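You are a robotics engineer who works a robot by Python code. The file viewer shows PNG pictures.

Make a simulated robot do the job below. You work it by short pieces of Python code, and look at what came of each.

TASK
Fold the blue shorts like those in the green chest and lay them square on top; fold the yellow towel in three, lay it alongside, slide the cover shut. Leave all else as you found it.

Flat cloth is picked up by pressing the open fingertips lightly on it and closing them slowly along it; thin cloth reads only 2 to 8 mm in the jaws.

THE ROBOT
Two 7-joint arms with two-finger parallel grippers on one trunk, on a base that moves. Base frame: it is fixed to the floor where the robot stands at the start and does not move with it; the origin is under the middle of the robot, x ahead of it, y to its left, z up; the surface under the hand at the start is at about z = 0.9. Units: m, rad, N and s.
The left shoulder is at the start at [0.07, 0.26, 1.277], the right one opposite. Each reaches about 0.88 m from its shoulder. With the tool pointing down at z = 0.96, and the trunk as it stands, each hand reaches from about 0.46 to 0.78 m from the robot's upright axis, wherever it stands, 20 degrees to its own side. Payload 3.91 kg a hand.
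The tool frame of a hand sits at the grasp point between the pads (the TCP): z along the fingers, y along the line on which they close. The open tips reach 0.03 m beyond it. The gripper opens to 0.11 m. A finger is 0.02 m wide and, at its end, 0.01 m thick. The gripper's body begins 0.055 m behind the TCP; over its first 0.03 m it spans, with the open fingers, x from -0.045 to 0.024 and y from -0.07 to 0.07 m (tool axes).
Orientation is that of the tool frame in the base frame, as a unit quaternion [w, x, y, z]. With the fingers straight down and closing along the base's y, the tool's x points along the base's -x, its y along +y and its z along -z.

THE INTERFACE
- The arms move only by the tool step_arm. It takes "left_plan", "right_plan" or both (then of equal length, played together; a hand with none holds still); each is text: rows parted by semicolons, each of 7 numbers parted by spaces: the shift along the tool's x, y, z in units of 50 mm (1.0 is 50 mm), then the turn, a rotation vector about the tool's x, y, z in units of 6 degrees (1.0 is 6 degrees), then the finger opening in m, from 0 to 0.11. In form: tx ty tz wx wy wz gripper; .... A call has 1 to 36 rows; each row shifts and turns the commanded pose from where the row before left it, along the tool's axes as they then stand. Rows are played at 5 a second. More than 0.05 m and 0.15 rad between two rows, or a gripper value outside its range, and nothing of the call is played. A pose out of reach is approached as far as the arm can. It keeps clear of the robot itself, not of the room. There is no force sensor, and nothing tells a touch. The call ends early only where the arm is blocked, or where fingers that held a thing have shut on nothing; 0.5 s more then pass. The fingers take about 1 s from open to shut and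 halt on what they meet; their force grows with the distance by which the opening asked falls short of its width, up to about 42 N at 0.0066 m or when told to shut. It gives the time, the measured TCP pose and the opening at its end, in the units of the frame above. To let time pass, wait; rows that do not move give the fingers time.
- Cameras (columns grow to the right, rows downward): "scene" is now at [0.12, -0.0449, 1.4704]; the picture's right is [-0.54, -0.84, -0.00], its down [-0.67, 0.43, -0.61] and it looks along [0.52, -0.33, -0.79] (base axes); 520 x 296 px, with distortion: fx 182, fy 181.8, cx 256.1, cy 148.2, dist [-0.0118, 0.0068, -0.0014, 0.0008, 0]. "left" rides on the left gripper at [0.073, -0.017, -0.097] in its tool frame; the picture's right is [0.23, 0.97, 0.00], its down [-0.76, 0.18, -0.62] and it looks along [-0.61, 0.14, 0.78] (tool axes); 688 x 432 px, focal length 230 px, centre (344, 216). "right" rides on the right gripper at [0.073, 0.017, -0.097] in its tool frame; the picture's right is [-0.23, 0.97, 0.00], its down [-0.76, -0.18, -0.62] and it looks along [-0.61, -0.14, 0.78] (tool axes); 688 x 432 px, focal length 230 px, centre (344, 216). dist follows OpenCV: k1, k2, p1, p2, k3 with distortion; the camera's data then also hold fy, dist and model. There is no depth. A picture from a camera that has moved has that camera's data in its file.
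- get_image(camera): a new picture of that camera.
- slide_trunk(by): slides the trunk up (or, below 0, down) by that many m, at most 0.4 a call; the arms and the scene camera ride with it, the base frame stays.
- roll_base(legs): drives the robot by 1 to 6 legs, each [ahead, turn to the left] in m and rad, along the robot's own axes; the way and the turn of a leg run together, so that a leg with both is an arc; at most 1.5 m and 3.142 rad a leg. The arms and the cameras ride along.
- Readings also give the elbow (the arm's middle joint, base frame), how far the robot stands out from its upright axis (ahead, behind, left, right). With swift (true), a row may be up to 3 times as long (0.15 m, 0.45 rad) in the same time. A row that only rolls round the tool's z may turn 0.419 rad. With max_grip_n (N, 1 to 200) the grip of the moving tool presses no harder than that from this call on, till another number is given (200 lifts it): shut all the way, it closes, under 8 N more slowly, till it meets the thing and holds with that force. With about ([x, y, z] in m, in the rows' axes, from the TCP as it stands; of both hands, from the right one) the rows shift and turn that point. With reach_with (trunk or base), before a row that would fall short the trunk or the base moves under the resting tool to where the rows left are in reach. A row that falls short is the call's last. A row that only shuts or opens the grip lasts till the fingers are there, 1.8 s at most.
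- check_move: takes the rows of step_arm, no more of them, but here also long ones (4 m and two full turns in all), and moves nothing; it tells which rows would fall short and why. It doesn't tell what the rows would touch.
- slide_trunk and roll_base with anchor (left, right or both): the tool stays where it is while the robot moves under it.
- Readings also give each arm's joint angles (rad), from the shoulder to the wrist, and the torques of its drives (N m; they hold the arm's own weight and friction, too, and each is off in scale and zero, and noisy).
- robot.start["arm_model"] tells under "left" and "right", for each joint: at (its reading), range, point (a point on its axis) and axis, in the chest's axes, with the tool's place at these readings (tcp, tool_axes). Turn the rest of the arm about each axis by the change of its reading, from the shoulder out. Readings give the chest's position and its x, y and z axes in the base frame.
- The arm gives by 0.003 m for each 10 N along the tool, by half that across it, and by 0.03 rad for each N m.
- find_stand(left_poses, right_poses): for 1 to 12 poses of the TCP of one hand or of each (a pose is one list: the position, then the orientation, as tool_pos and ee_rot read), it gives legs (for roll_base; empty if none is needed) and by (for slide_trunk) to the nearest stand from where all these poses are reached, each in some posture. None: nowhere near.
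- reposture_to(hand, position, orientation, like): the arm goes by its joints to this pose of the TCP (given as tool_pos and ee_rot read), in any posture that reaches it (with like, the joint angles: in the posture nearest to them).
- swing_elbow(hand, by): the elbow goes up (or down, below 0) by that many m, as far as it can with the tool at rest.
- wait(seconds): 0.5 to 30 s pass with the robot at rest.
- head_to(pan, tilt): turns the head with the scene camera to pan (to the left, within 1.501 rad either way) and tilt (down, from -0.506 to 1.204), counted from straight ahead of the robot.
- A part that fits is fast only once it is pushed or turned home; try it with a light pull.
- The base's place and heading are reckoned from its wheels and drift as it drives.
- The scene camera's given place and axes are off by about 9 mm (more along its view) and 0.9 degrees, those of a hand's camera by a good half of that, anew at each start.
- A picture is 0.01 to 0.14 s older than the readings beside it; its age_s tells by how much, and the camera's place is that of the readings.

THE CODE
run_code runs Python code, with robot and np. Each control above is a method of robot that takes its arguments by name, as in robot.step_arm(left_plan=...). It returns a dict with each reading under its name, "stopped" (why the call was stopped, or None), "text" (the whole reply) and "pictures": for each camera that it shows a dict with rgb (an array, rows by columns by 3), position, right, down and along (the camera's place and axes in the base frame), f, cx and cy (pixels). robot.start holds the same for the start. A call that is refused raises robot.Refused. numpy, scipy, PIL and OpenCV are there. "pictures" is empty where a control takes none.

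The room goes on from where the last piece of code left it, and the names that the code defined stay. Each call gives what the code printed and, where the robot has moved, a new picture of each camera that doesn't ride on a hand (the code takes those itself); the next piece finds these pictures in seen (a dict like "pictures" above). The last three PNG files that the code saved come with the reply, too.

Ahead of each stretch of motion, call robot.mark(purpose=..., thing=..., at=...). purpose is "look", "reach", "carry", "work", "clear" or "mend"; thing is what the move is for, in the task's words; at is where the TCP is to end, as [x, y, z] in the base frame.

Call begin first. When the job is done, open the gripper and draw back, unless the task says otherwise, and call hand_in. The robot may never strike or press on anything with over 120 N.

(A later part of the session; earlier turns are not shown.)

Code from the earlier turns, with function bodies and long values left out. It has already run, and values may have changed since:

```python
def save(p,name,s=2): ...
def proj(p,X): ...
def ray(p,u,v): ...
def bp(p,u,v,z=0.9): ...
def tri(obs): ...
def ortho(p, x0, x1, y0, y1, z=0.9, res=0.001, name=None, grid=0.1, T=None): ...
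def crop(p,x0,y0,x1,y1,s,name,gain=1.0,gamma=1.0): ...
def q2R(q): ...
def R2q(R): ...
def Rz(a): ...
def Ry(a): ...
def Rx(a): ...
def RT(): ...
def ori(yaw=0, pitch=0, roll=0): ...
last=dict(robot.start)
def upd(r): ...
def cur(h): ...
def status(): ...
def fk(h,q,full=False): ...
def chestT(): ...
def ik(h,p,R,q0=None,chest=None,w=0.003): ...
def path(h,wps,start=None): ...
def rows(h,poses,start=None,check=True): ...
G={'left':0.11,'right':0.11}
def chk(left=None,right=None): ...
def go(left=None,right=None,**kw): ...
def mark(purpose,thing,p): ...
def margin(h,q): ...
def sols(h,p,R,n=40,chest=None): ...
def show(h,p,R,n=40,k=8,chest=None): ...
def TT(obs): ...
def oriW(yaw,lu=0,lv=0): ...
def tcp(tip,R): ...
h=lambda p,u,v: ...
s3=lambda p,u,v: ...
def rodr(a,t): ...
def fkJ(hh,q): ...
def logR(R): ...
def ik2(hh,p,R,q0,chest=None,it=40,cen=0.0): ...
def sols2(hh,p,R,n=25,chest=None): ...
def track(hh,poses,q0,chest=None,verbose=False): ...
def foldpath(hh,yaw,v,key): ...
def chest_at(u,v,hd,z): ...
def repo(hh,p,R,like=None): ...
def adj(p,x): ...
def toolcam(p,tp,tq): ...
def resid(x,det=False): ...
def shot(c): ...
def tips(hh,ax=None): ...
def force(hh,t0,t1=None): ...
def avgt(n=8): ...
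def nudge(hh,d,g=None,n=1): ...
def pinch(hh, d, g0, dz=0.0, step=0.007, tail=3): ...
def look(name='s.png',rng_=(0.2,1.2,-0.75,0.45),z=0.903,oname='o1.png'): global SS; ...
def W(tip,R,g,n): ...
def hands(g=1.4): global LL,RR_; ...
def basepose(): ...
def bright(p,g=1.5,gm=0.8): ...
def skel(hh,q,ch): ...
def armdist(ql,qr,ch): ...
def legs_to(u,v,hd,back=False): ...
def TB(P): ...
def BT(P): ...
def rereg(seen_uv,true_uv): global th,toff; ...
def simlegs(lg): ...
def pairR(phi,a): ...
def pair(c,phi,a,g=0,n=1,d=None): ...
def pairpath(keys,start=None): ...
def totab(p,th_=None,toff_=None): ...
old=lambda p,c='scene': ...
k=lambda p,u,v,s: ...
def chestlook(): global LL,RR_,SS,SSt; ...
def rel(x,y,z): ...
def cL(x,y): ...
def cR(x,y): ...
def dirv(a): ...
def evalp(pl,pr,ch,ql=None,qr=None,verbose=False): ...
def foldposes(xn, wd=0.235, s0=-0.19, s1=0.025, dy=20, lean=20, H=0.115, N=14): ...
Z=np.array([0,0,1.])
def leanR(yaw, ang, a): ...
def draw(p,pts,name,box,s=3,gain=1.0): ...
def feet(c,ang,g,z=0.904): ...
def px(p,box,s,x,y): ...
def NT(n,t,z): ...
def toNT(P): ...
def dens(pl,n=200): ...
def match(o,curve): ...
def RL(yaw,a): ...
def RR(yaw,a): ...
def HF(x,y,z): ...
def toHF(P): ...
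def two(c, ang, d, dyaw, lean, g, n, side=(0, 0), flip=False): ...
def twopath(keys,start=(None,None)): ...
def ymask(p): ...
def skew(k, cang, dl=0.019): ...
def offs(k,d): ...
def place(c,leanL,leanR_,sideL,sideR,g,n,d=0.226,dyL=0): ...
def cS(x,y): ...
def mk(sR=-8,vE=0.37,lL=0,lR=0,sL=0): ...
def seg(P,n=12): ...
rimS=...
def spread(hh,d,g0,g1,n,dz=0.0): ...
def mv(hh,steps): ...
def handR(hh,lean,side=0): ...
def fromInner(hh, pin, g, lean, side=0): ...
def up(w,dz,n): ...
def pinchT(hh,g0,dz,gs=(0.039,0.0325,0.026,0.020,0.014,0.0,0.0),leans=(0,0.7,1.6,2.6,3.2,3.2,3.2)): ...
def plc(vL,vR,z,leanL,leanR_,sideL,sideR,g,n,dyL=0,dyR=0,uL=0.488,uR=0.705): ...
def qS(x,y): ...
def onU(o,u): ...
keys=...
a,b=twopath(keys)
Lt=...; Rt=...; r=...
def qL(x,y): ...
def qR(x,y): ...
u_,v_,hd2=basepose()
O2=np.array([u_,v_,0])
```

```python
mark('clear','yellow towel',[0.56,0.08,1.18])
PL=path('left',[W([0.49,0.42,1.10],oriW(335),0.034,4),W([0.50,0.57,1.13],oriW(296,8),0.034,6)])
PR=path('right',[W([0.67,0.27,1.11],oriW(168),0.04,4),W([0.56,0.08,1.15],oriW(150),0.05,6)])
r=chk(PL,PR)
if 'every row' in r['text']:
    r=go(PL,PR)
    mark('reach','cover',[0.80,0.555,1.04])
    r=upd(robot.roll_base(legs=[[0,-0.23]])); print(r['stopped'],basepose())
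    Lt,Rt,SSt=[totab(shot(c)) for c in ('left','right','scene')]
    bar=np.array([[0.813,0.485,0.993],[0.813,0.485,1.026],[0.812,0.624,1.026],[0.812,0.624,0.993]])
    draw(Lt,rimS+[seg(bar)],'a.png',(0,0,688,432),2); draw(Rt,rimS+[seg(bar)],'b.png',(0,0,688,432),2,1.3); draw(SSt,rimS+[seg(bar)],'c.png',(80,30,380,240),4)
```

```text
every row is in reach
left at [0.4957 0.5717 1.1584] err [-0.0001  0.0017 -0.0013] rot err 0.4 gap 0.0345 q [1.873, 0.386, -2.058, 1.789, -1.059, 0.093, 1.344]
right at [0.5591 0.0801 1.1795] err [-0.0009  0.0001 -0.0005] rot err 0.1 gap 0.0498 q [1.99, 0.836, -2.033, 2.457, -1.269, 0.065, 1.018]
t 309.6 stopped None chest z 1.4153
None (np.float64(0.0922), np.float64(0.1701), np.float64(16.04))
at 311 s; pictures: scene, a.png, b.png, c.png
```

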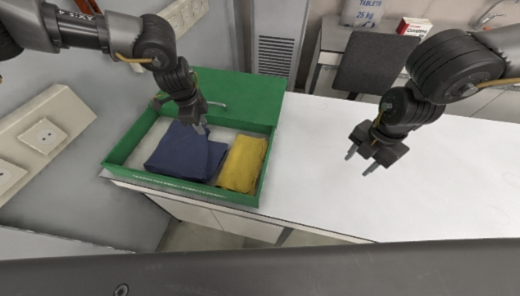

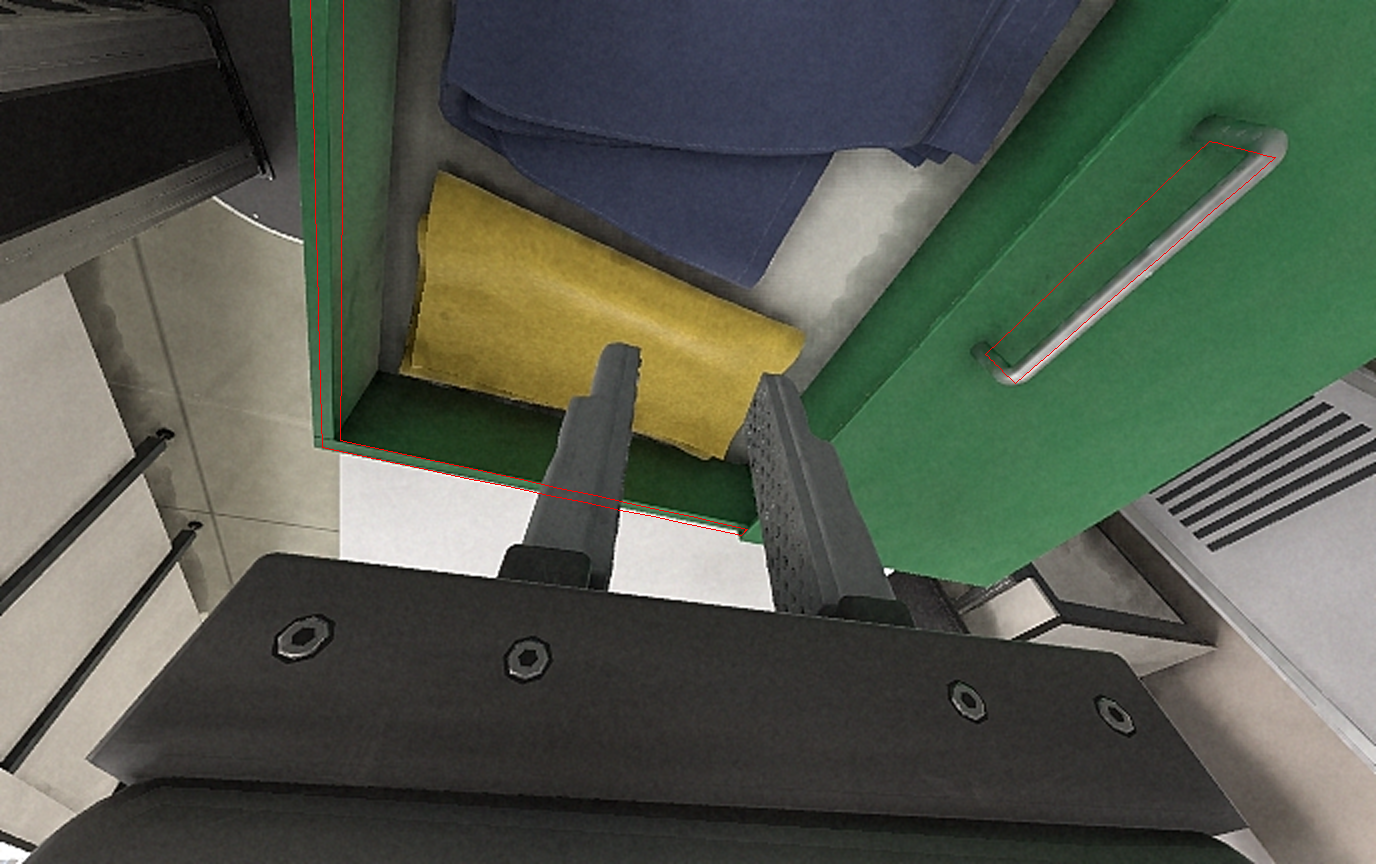

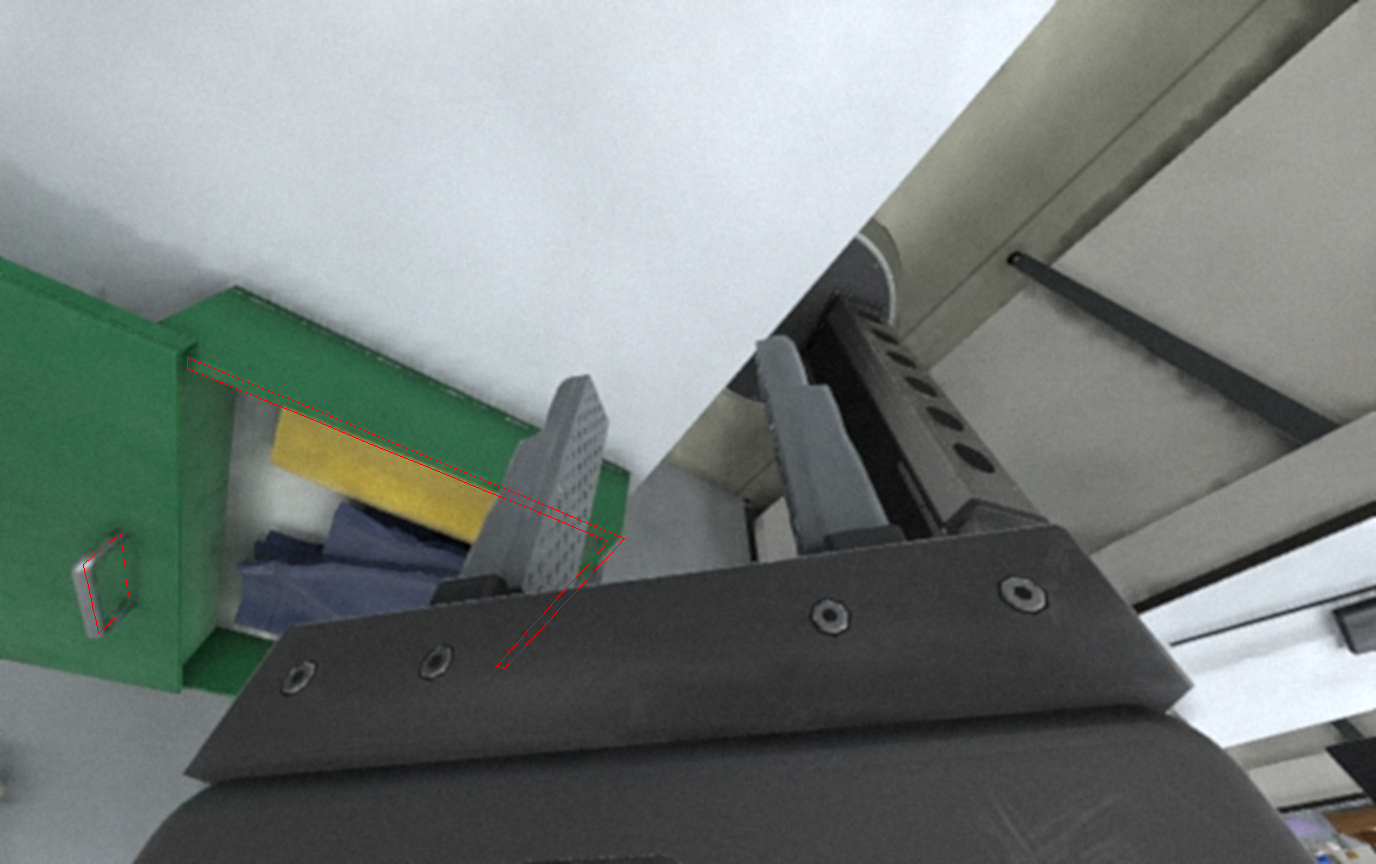

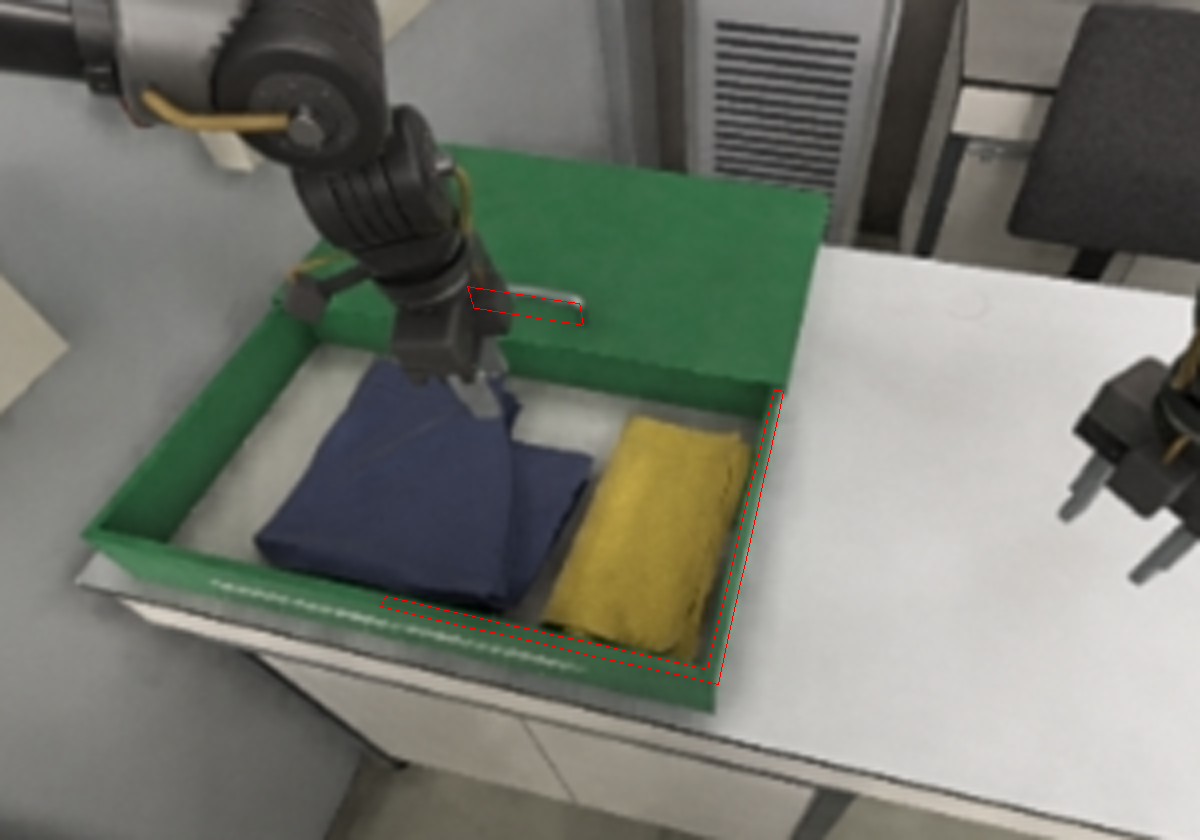

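```python
P={}
for nm,ob in [('bend1',[h(Lt,1015,376),h(Rt,84,568)]),('bend2',[h(Lt,1274,142),h(Rt,93,630)]),('post1',[h(Lt,983,352),h(Rt,118,537)]),('post2',[h(Lt,1208,130),h(Rt,128,602)]),('corner',[h(Lt,315,446),h(Rt,622,538)]),('cover corner',[h(Lt,742,541),h(Rt,180,349)])]:
    X,res=tri(ob); P[nm]=X; print(nm,X.round(4),res)
a_,b_=bp(*h(Lt,333,439),0.9875),bp(*h(Lt,735,528),0.9875); print(a_.round(4),b_.round(4),np.degrees(np.arctan2(*(b_-a_)[1::-1])))
a_,b_=bp(*h(Lt,315,446),0.9875),bp(*h(Lt,291,0),0.9875); print(a_.round(4),b_.round(4),np.degrees(np.arctan2(*(b_-a_)[1::-1])))
print('cover far corner',bp(*px(SSt,(80,30),4,828,196),0.993).round(3),bp(*h(Lt,985,586),0.993).round(3),'chest back',bp(*h(Rt,236,286),0.9).round(3))
```

```text
bend1 [0.8104 0.4887 1.0261] [array([1.1, 0.7]), array([ 1.4, -0.4])]
bend2 [0.8182 0.6308 1.0191] [array([4.2, 1.5]), array([ 2.6, -1. ])]
post1 [0.8109 0.4856 0.9947] [array([1.2, 0.7]), array([ 1.5, -0.4])]
post2 [0.8146 0.6286 0.9883] [array([2.1, 0.8]), array([ 1.4, -0.5])]
corner [0.4227 0.2374 0.9884] [array([ 2.4, -0.2]), array([1.1, 0.9])]
cover corner [0.7706 0.2296 0.99  ] [array([-0.3, -0.2]), array([-0.8, -0. ])]
[0.4301 0.2461 0.9875] [0.7558 0.243  0.9875] -0.5540693766958786
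[0.4195 0.2349 0.9875] [0.4182 0.4853 0.9875] 90.30694823850558
cover far corner [1.139 0.234 0.993] [1.123 0.241 0.993] chest back [0.797 0.235 0.9  ]
at 311 s; pictures: none, as the robot has not moved
```

```python
Rh=oriW(270,30); barC=np.array([0.812,0.558,1.024]); tipH=barC+0.012*Rh[:,2]
mark('reach','cover',tcp(tipH,Rh))
PL=path('left',[W(tipH-0.085*Rh[:,2]+[-0.02,-0.01,0],oriW(273,27),0.034,6),W(tipH-0.035*Rh[:,2],Rh,0.034,3)])
r=chk(PL+path('left',[W(tipH,Rh,0.034,3),W(tipH-[0.35,0,0],Rh,0.0,14)],start=PL[-1]))
if 'every row' in r['text']:
    r=go(PL)
    Lt,Rt,SSt=[totab(shot(c)) for c in ('left','right','scene')]
    bar=np.array([[0.812,0.487,0.993],[0.812,0.487,1.024],[0.812,0.629,1.024],[0.812,0.629,0.993]])
    draw(Lt,[seg(bar)],'a.png',(0,0,688,432),2); draw(Rt,[seg(bar)],'b.png',(0,180,200,380),5,1.3)
```

```text
every row is in reach
left at [0.7849 0.5579 1.071 ] err [-0.0006 -0.0001  0.0011] rot err 0.3 gap 0.0345 q [1.567, 0.199, -2.197, 0.883, -0.607, 0.089, 0.623]
t 313.8 stopped None chest z 1.4145
at 314 s; pictures: scene, a.png, b.png
```

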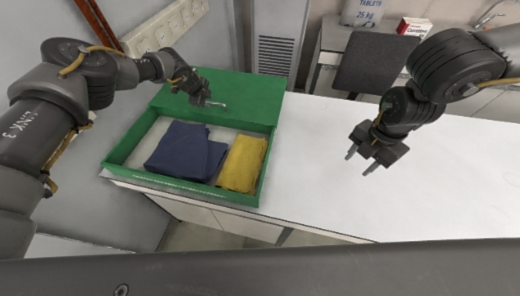

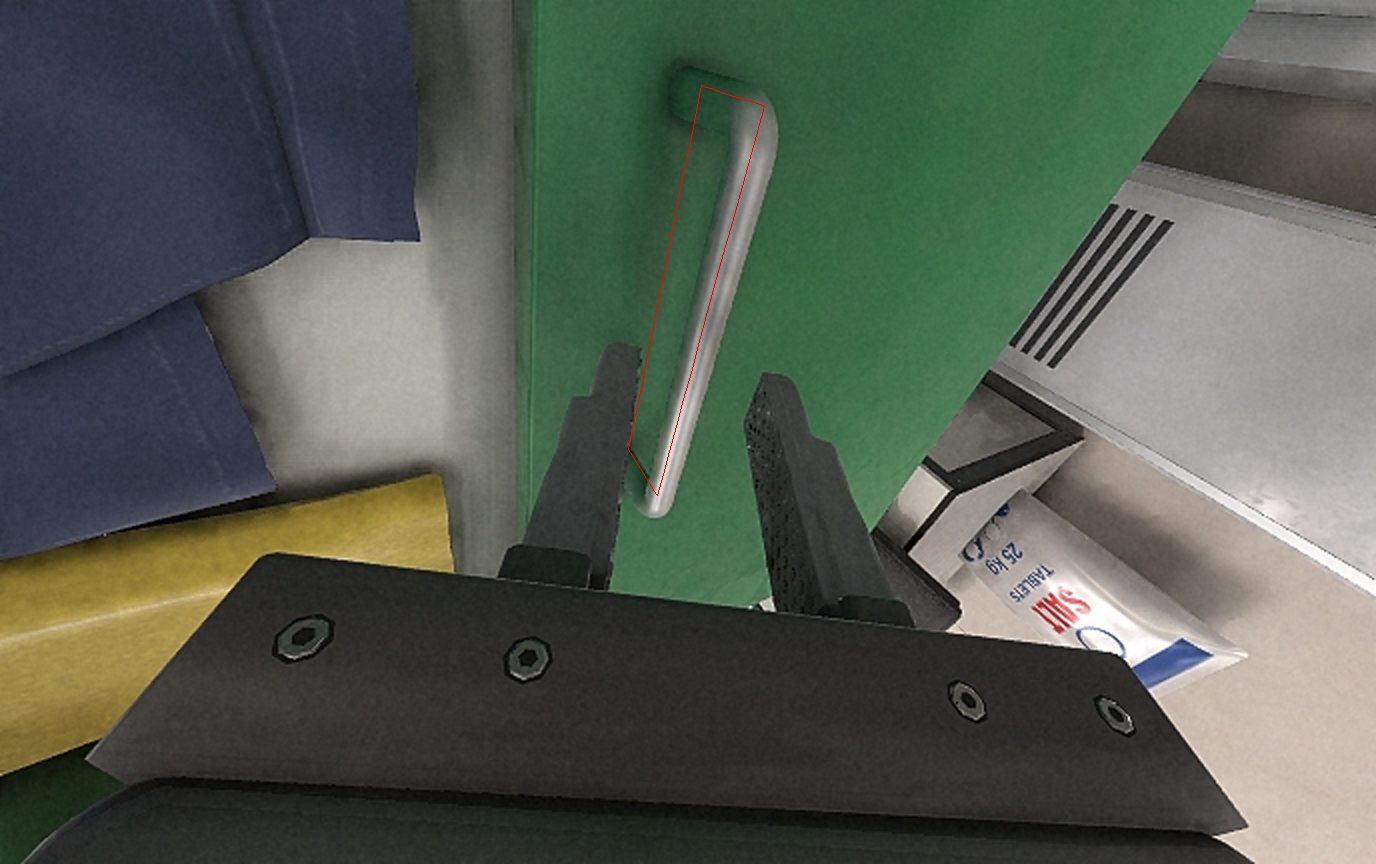

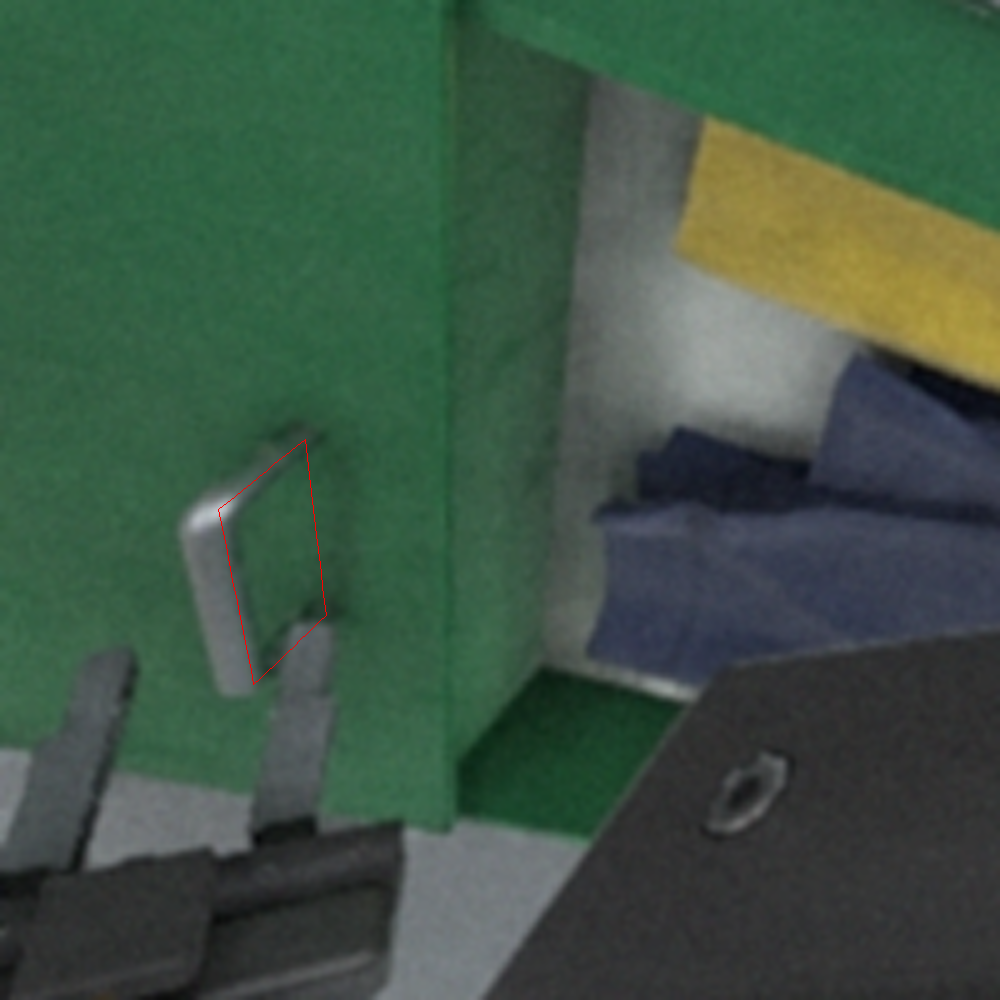

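```python
tipH=barC+np.array([0.0005,0,0.001])+0.012*Rh[:,2]
PL=path('left',[W(tipH,Rh,0.034,3)]); PL+=[(PL[-1][0],Rh,0.0)]
r=go(PL,max_grip_n=28); tl0=last['left_joint torques']
if 0.005<r['left_finger_gap']<0.02:
    mark('work','cover',tcp(tipH-[0.349,0,0],Rh))
    p,R=cur('left'); dU=np.array([-1,0.003,0])
    PL=path('left',[(p+dU*0.012,R,0,2),(p+dU*0.31,R,0,12),(p+dU*0.328,R,0,2)])
    r=go(PL); print(force('left',tl0))
Lt,Rt,SSt=[totab(shot(c)) for c in ('left','right','scene')]
save(Lt,'a.png',2); draw(Rt,[],'b.png',(0,100,400,400),3,1.3); draw(SSt,[],'c.png',(80,30,380,240),4)
```

```text
left at [0.8033 0.5578 1.0393] err [-0.0002 -0.0002 -0.0013] rot err 0.6 gap 0.0117 q [1.459, 0.093, -2.229, 0.597, -0.564, 0.225, 0.562]
t 316.2 stopped None chest z 1.4144
left at [0.4769 0.5555 1.0398] err [ 0.0016 -0.0034  0.0005] rot err 0.3 gap 0.0117 q [1.534, 0.85, -2.157, 2.166, -0.642, -0.742, 0.733]
t 319.9 stopped None chest z 1.4154
[18.3  4.4  2.5]
at 320 s; pictures: scene, a.png, b.png, c.png
```

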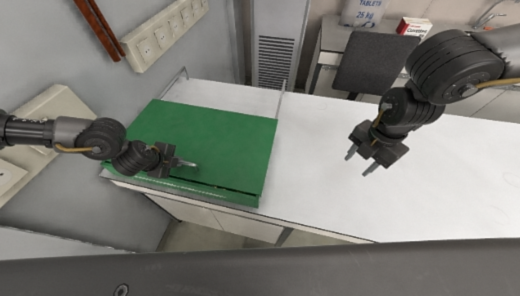

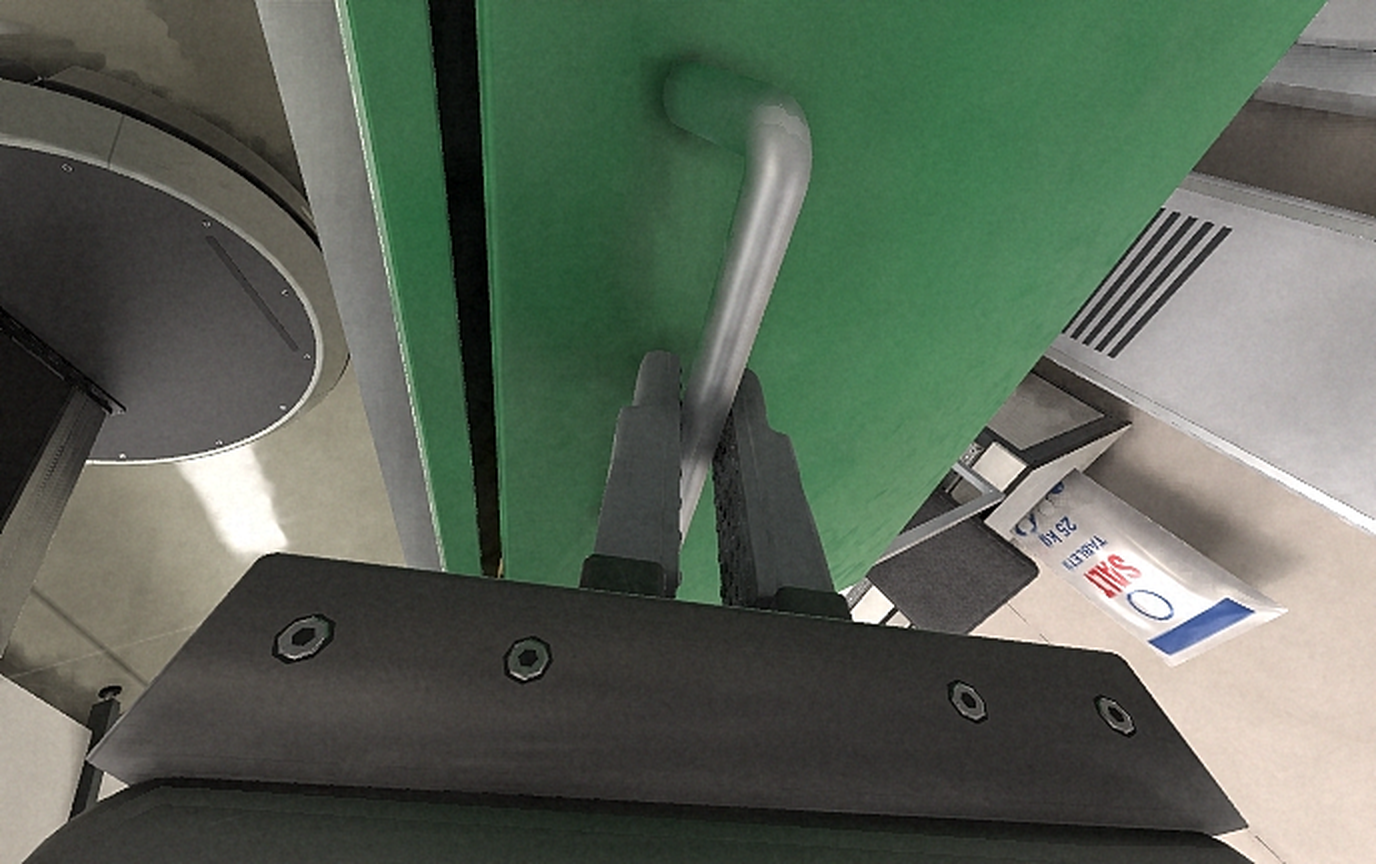

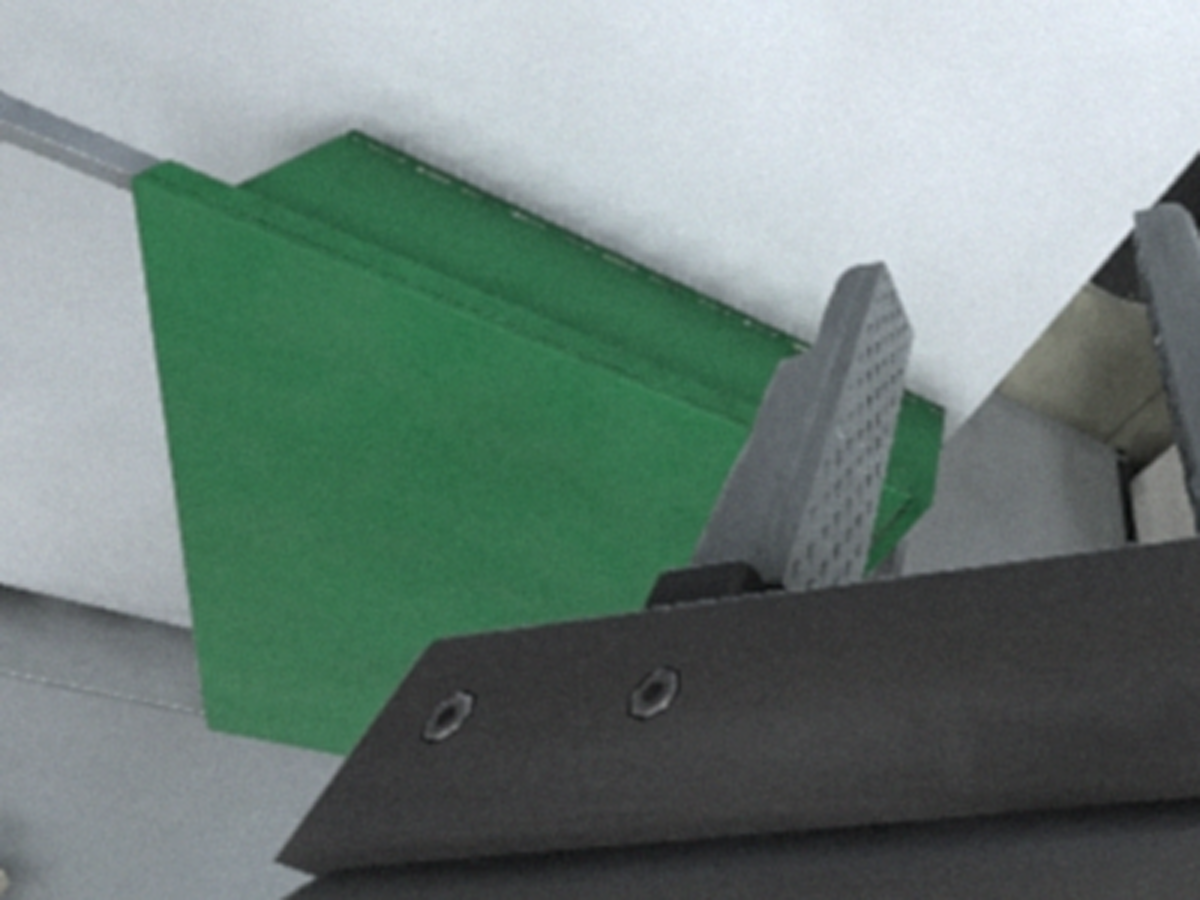

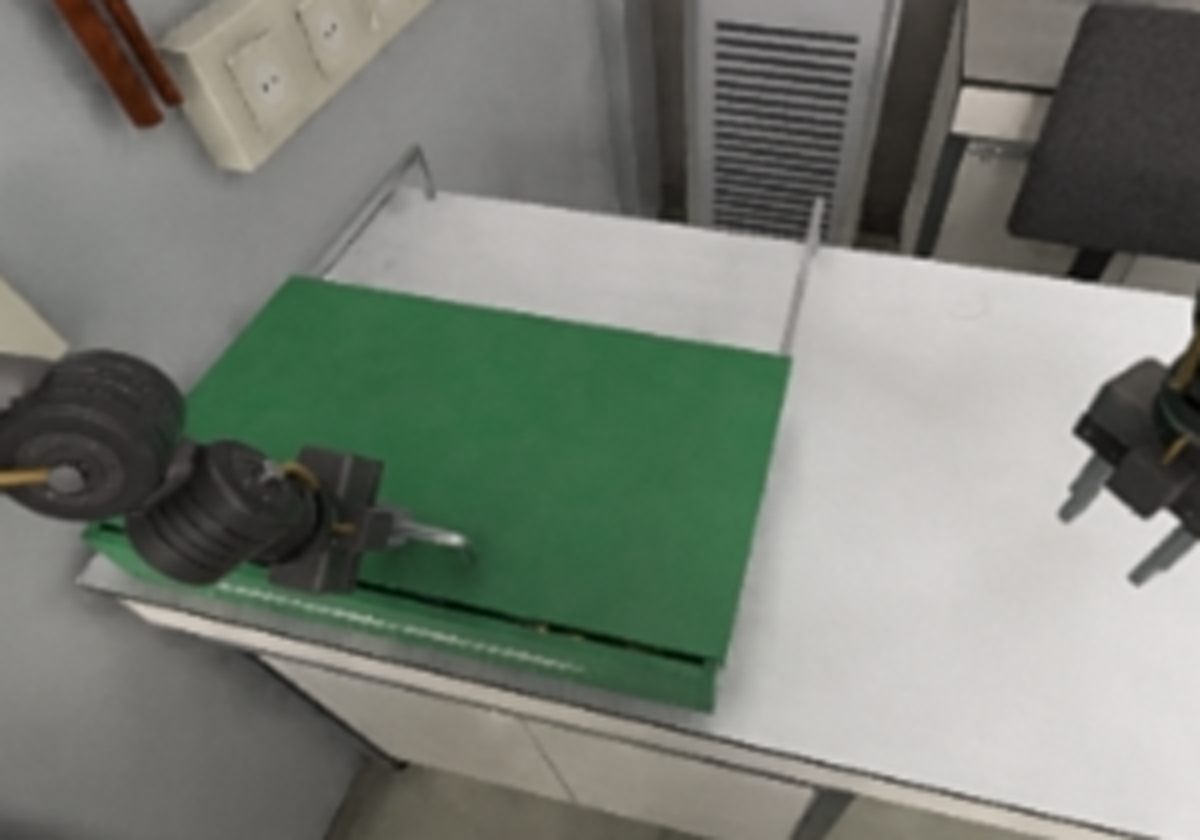

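```python
w=bp(*h(Lt,378,200),0.9875); wi=bp(*h(Lt,447,200),0.9875); c=bp(*h(Lt,485,200),0.9885); print(w.round(4),wi.round(4),c.round(4))
rest=c[0]-w[0]; print(rest)
tl0=last['left_joint torques']; p,R=cur('left')
d=np.array([-(rest+0.002),0.001,0])
r=go([(p+d*s,R,0) for s in (0.4,0.7,0.9,1.0)]); print(force('left',tl0))
Lt,SSt=[totab(shot(c_)) for c_ in ('left','scene')]
save(Lt,'a.png',2); draw(SSt,[],'c.png',(80,30,380,240),4)
```

```text
[0.4195 0.5946 0.9875] [0.4321 0.5957 0.9875] [0.4395 0.5967 0.9885]
0.020038207273291864
left at [0.4581 0.5554 1.0398] err [ 0.0032 -0.001   0.    ] rot err 0.2 gap 0.0117 q [1.52, 0.892, -2.161, 2.222, -0.632, -0.784, 0.714]
t 320.9 stopped None chest z 1.4153
[ 4.3 -2.3  1.3]
at 321 s; pictures: scene, a.png, c.png
```

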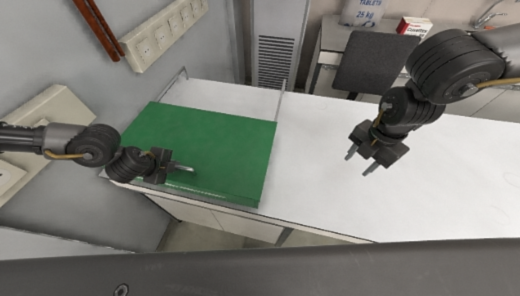

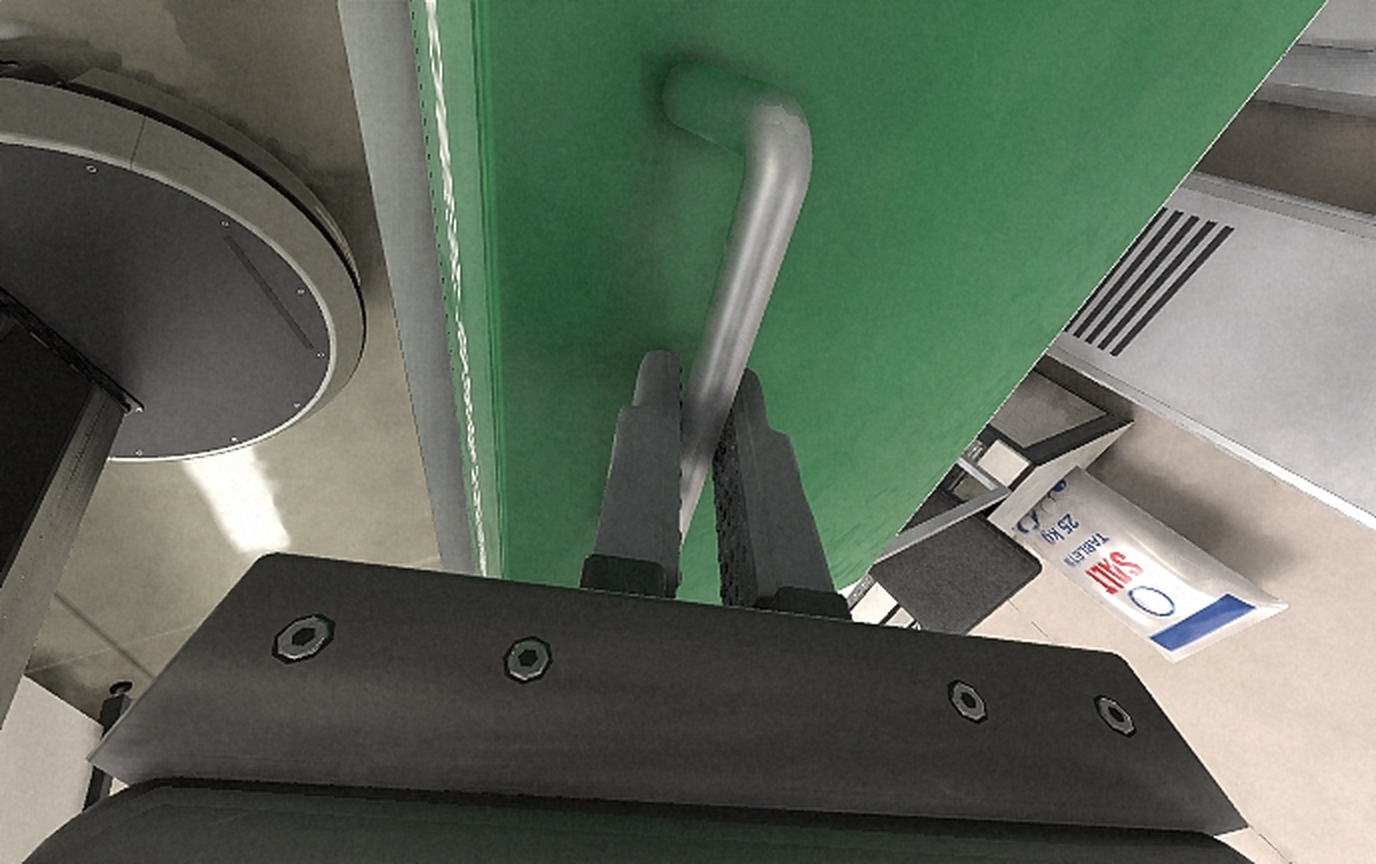

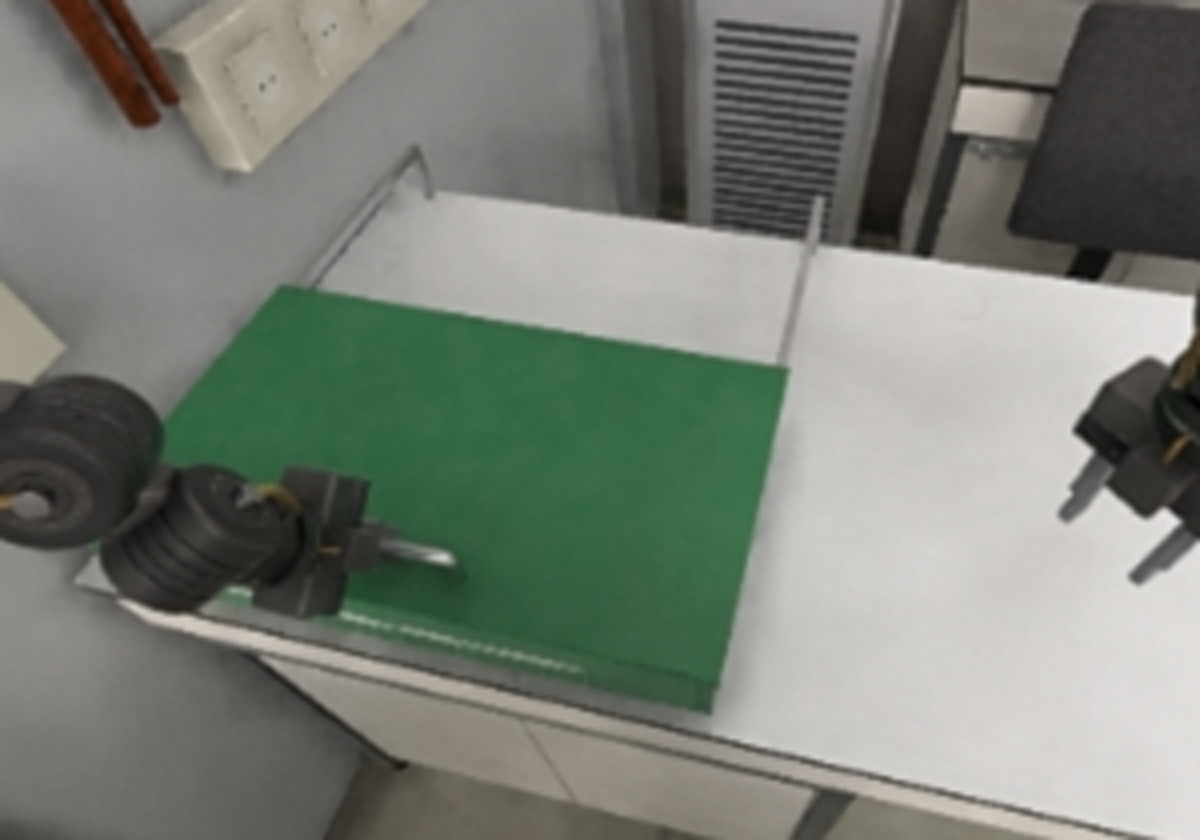

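```python
p0,R=cur('left')
r=go([(p0+np.array([-0.003,0,0]),R,0)]); print(force('left',tl0),'moved',(cur('left')[0]-p0).round(4))
Lt=totab(shot('left')); crop(Lt,180,0,300,200,5,'a.png',1.3)
```

```text
left at [0.458  0.5554 1.0398] err [ 0.0029 -0.      0.    ] rot err 0.2 gap 0.0117 q [1.518, 0.895, -2.161, 2.227, -0.628, -0.789, 0.712]
t 321.3 stopped None chest z 1.4153
[10.3 -3.4  0.6] moved [-0.0001 -0.      0.    ]
at 321 s; pictures: scene, a.png
```

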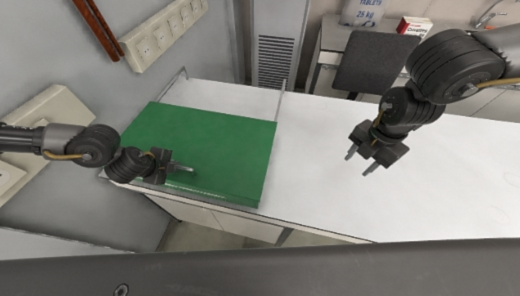

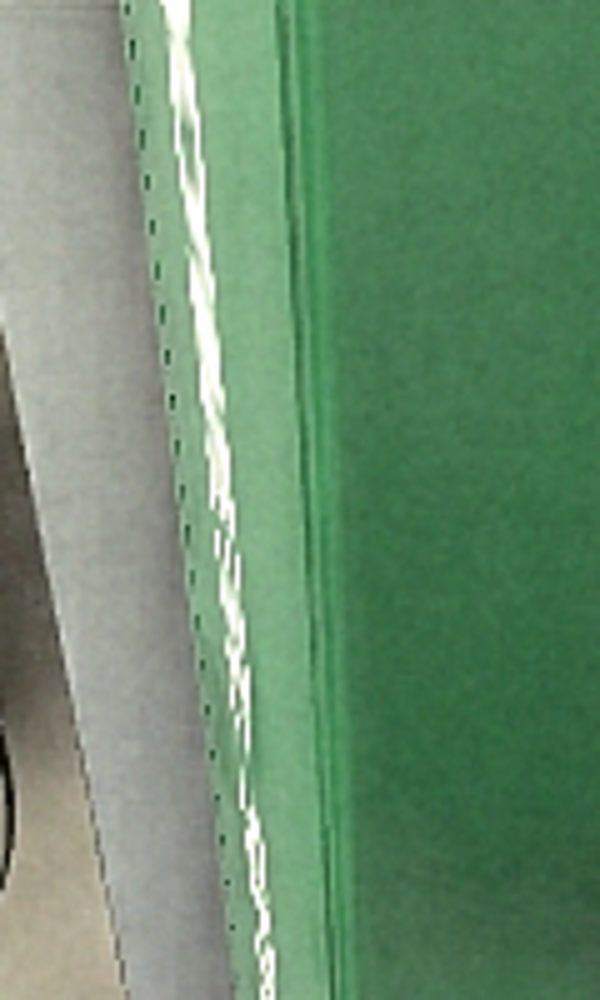

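```python
import inspect
print(cur('left'))
print(status())
```

```text
(array([0.4579723 , 0.55540148, 1.0398    ]), array([[ 0.00499813,  0.86385344,  0.50371842],
       [ 0.99995452, -0.00022591, -0.00953459],
       [-0.00812269,  0.50374316, -0.86381529]]))
left p [0.458  0.5554 1.0398] z [ 0.504 -0.01  -0.864] y [ 0.864 -0.     0.504] gap 0.0117 q [1.518, 0.895, -2.161, 2.227, -0.628, -0.789, 0.712]
right p [ 0.5309 -0.0221  1.1779] z [-0.002  0.002 -1.   ] y [-0.681 -0.732 -0.001] gap 0.0498 q [1.988, 0.834, -2.032, 2.452, -1.269, 0.065, 1.014]
t 321.3 stopped None base [0.2364, 0.0885, -0.152] chest [0.2378, 0.0852, 1.4153] out [0.49, 0.28, 0.61, 0.6]
None
at 321 s; pictures: none, as the robot has not moved
```

```python
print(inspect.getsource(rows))
print(G)
try: print(CMD)
except Exception as e: print(e)
p=totab(shot('left')); save(p,'l.png',1.5)
p=totab(shot('scene')); save(p,'s.png',2)
```

```text
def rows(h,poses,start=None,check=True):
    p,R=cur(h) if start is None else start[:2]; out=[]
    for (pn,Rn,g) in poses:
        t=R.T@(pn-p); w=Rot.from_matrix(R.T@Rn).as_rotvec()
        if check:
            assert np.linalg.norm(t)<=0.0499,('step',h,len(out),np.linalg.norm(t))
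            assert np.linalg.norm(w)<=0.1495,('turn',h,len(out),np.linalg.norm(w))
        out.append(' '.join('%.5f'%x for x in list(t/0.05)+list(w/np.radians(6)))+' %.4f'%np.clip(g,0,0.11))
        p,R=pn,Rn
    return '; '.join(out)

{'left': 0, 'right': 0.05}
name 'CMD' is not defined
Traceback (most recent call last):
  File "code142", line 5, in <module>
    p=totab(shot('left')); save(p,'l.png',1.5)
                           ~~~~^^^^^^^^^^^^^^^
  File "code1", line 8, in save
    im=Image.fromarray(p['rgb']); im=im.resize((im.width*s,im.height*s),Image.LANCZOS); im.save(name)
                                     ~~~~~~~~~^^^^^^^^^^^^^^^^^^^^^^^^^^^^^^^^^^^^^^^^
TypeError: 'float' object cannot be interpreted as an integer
at 321 s; pictures: none, as the robot has not moved
```

```python
p0,Rc=cur('left')
pa=p0+np.array([0.005,0,0])
pb=pa-0.05*Rc[:,2]
Re=oriW(270,12)
pe=tcp((0.455,0.555,1.15),Re)
pl=[(pa,Rc,0.0),(pa,Rc,0.031),(pa,Rc,0.031),(pa,Rc,0.031)]
pl+=path('left',[(pb,Rc,0.031,4),(pe,Re,0.06,6)],start=(pa,Rc,0.031))
r=chk(left=pl)
print(pe)
```

```text
every row is in reach
[0.44876265 0.555      1.17934443]
at 321 s; pictures: scene
```

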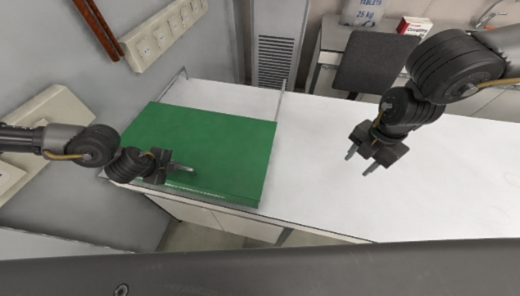

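```python
mark('clear','cover',pe)
r=go(left=pl)
p=totab(shot('left')); save(p,'l.png',2)
p=totab(shot('right')); save(p,'r.png',2)
p=totab(shot('scene')); save(p,'s.png',3)
status()
```

```text
left at [0.4422 0.5591 1.1785] err [-0.0066  0.0041 -0.0008] rot err 0.3 gap 0.0597 q [2.012, 0.771, -2.121, 2.313, -1.122, -0.115, 1.192]
t 324.9 stopped None chest z 1.4153
left p [0.4422 0.5591 1.1785] z [ 0.206  0.004 -0.978] y [ 0.978 -0.003  0.206] gap 0.0597 q [2.012, 0.771, -2.121, 2.313, -1.122, -0.115, 1.192]
right p [ 0.5284 -0.0202  1.1797] z [ 0.002 -0.    -1.   ] y [-0.679 -0.734 -0.001] gap 0.0498 q [1.988, 0.834, -2.032, 2.452, -1.269, 0.066, 1.014]
t 324.9 stopped None base [0.2363, 0.0886, -0.15] chest [0.2357, 0.0885, 1.4153] out [0.49, 0.28, 0.58, 0.6]
at 325 s; pictures: scene, l.png, r.png, s.png
```

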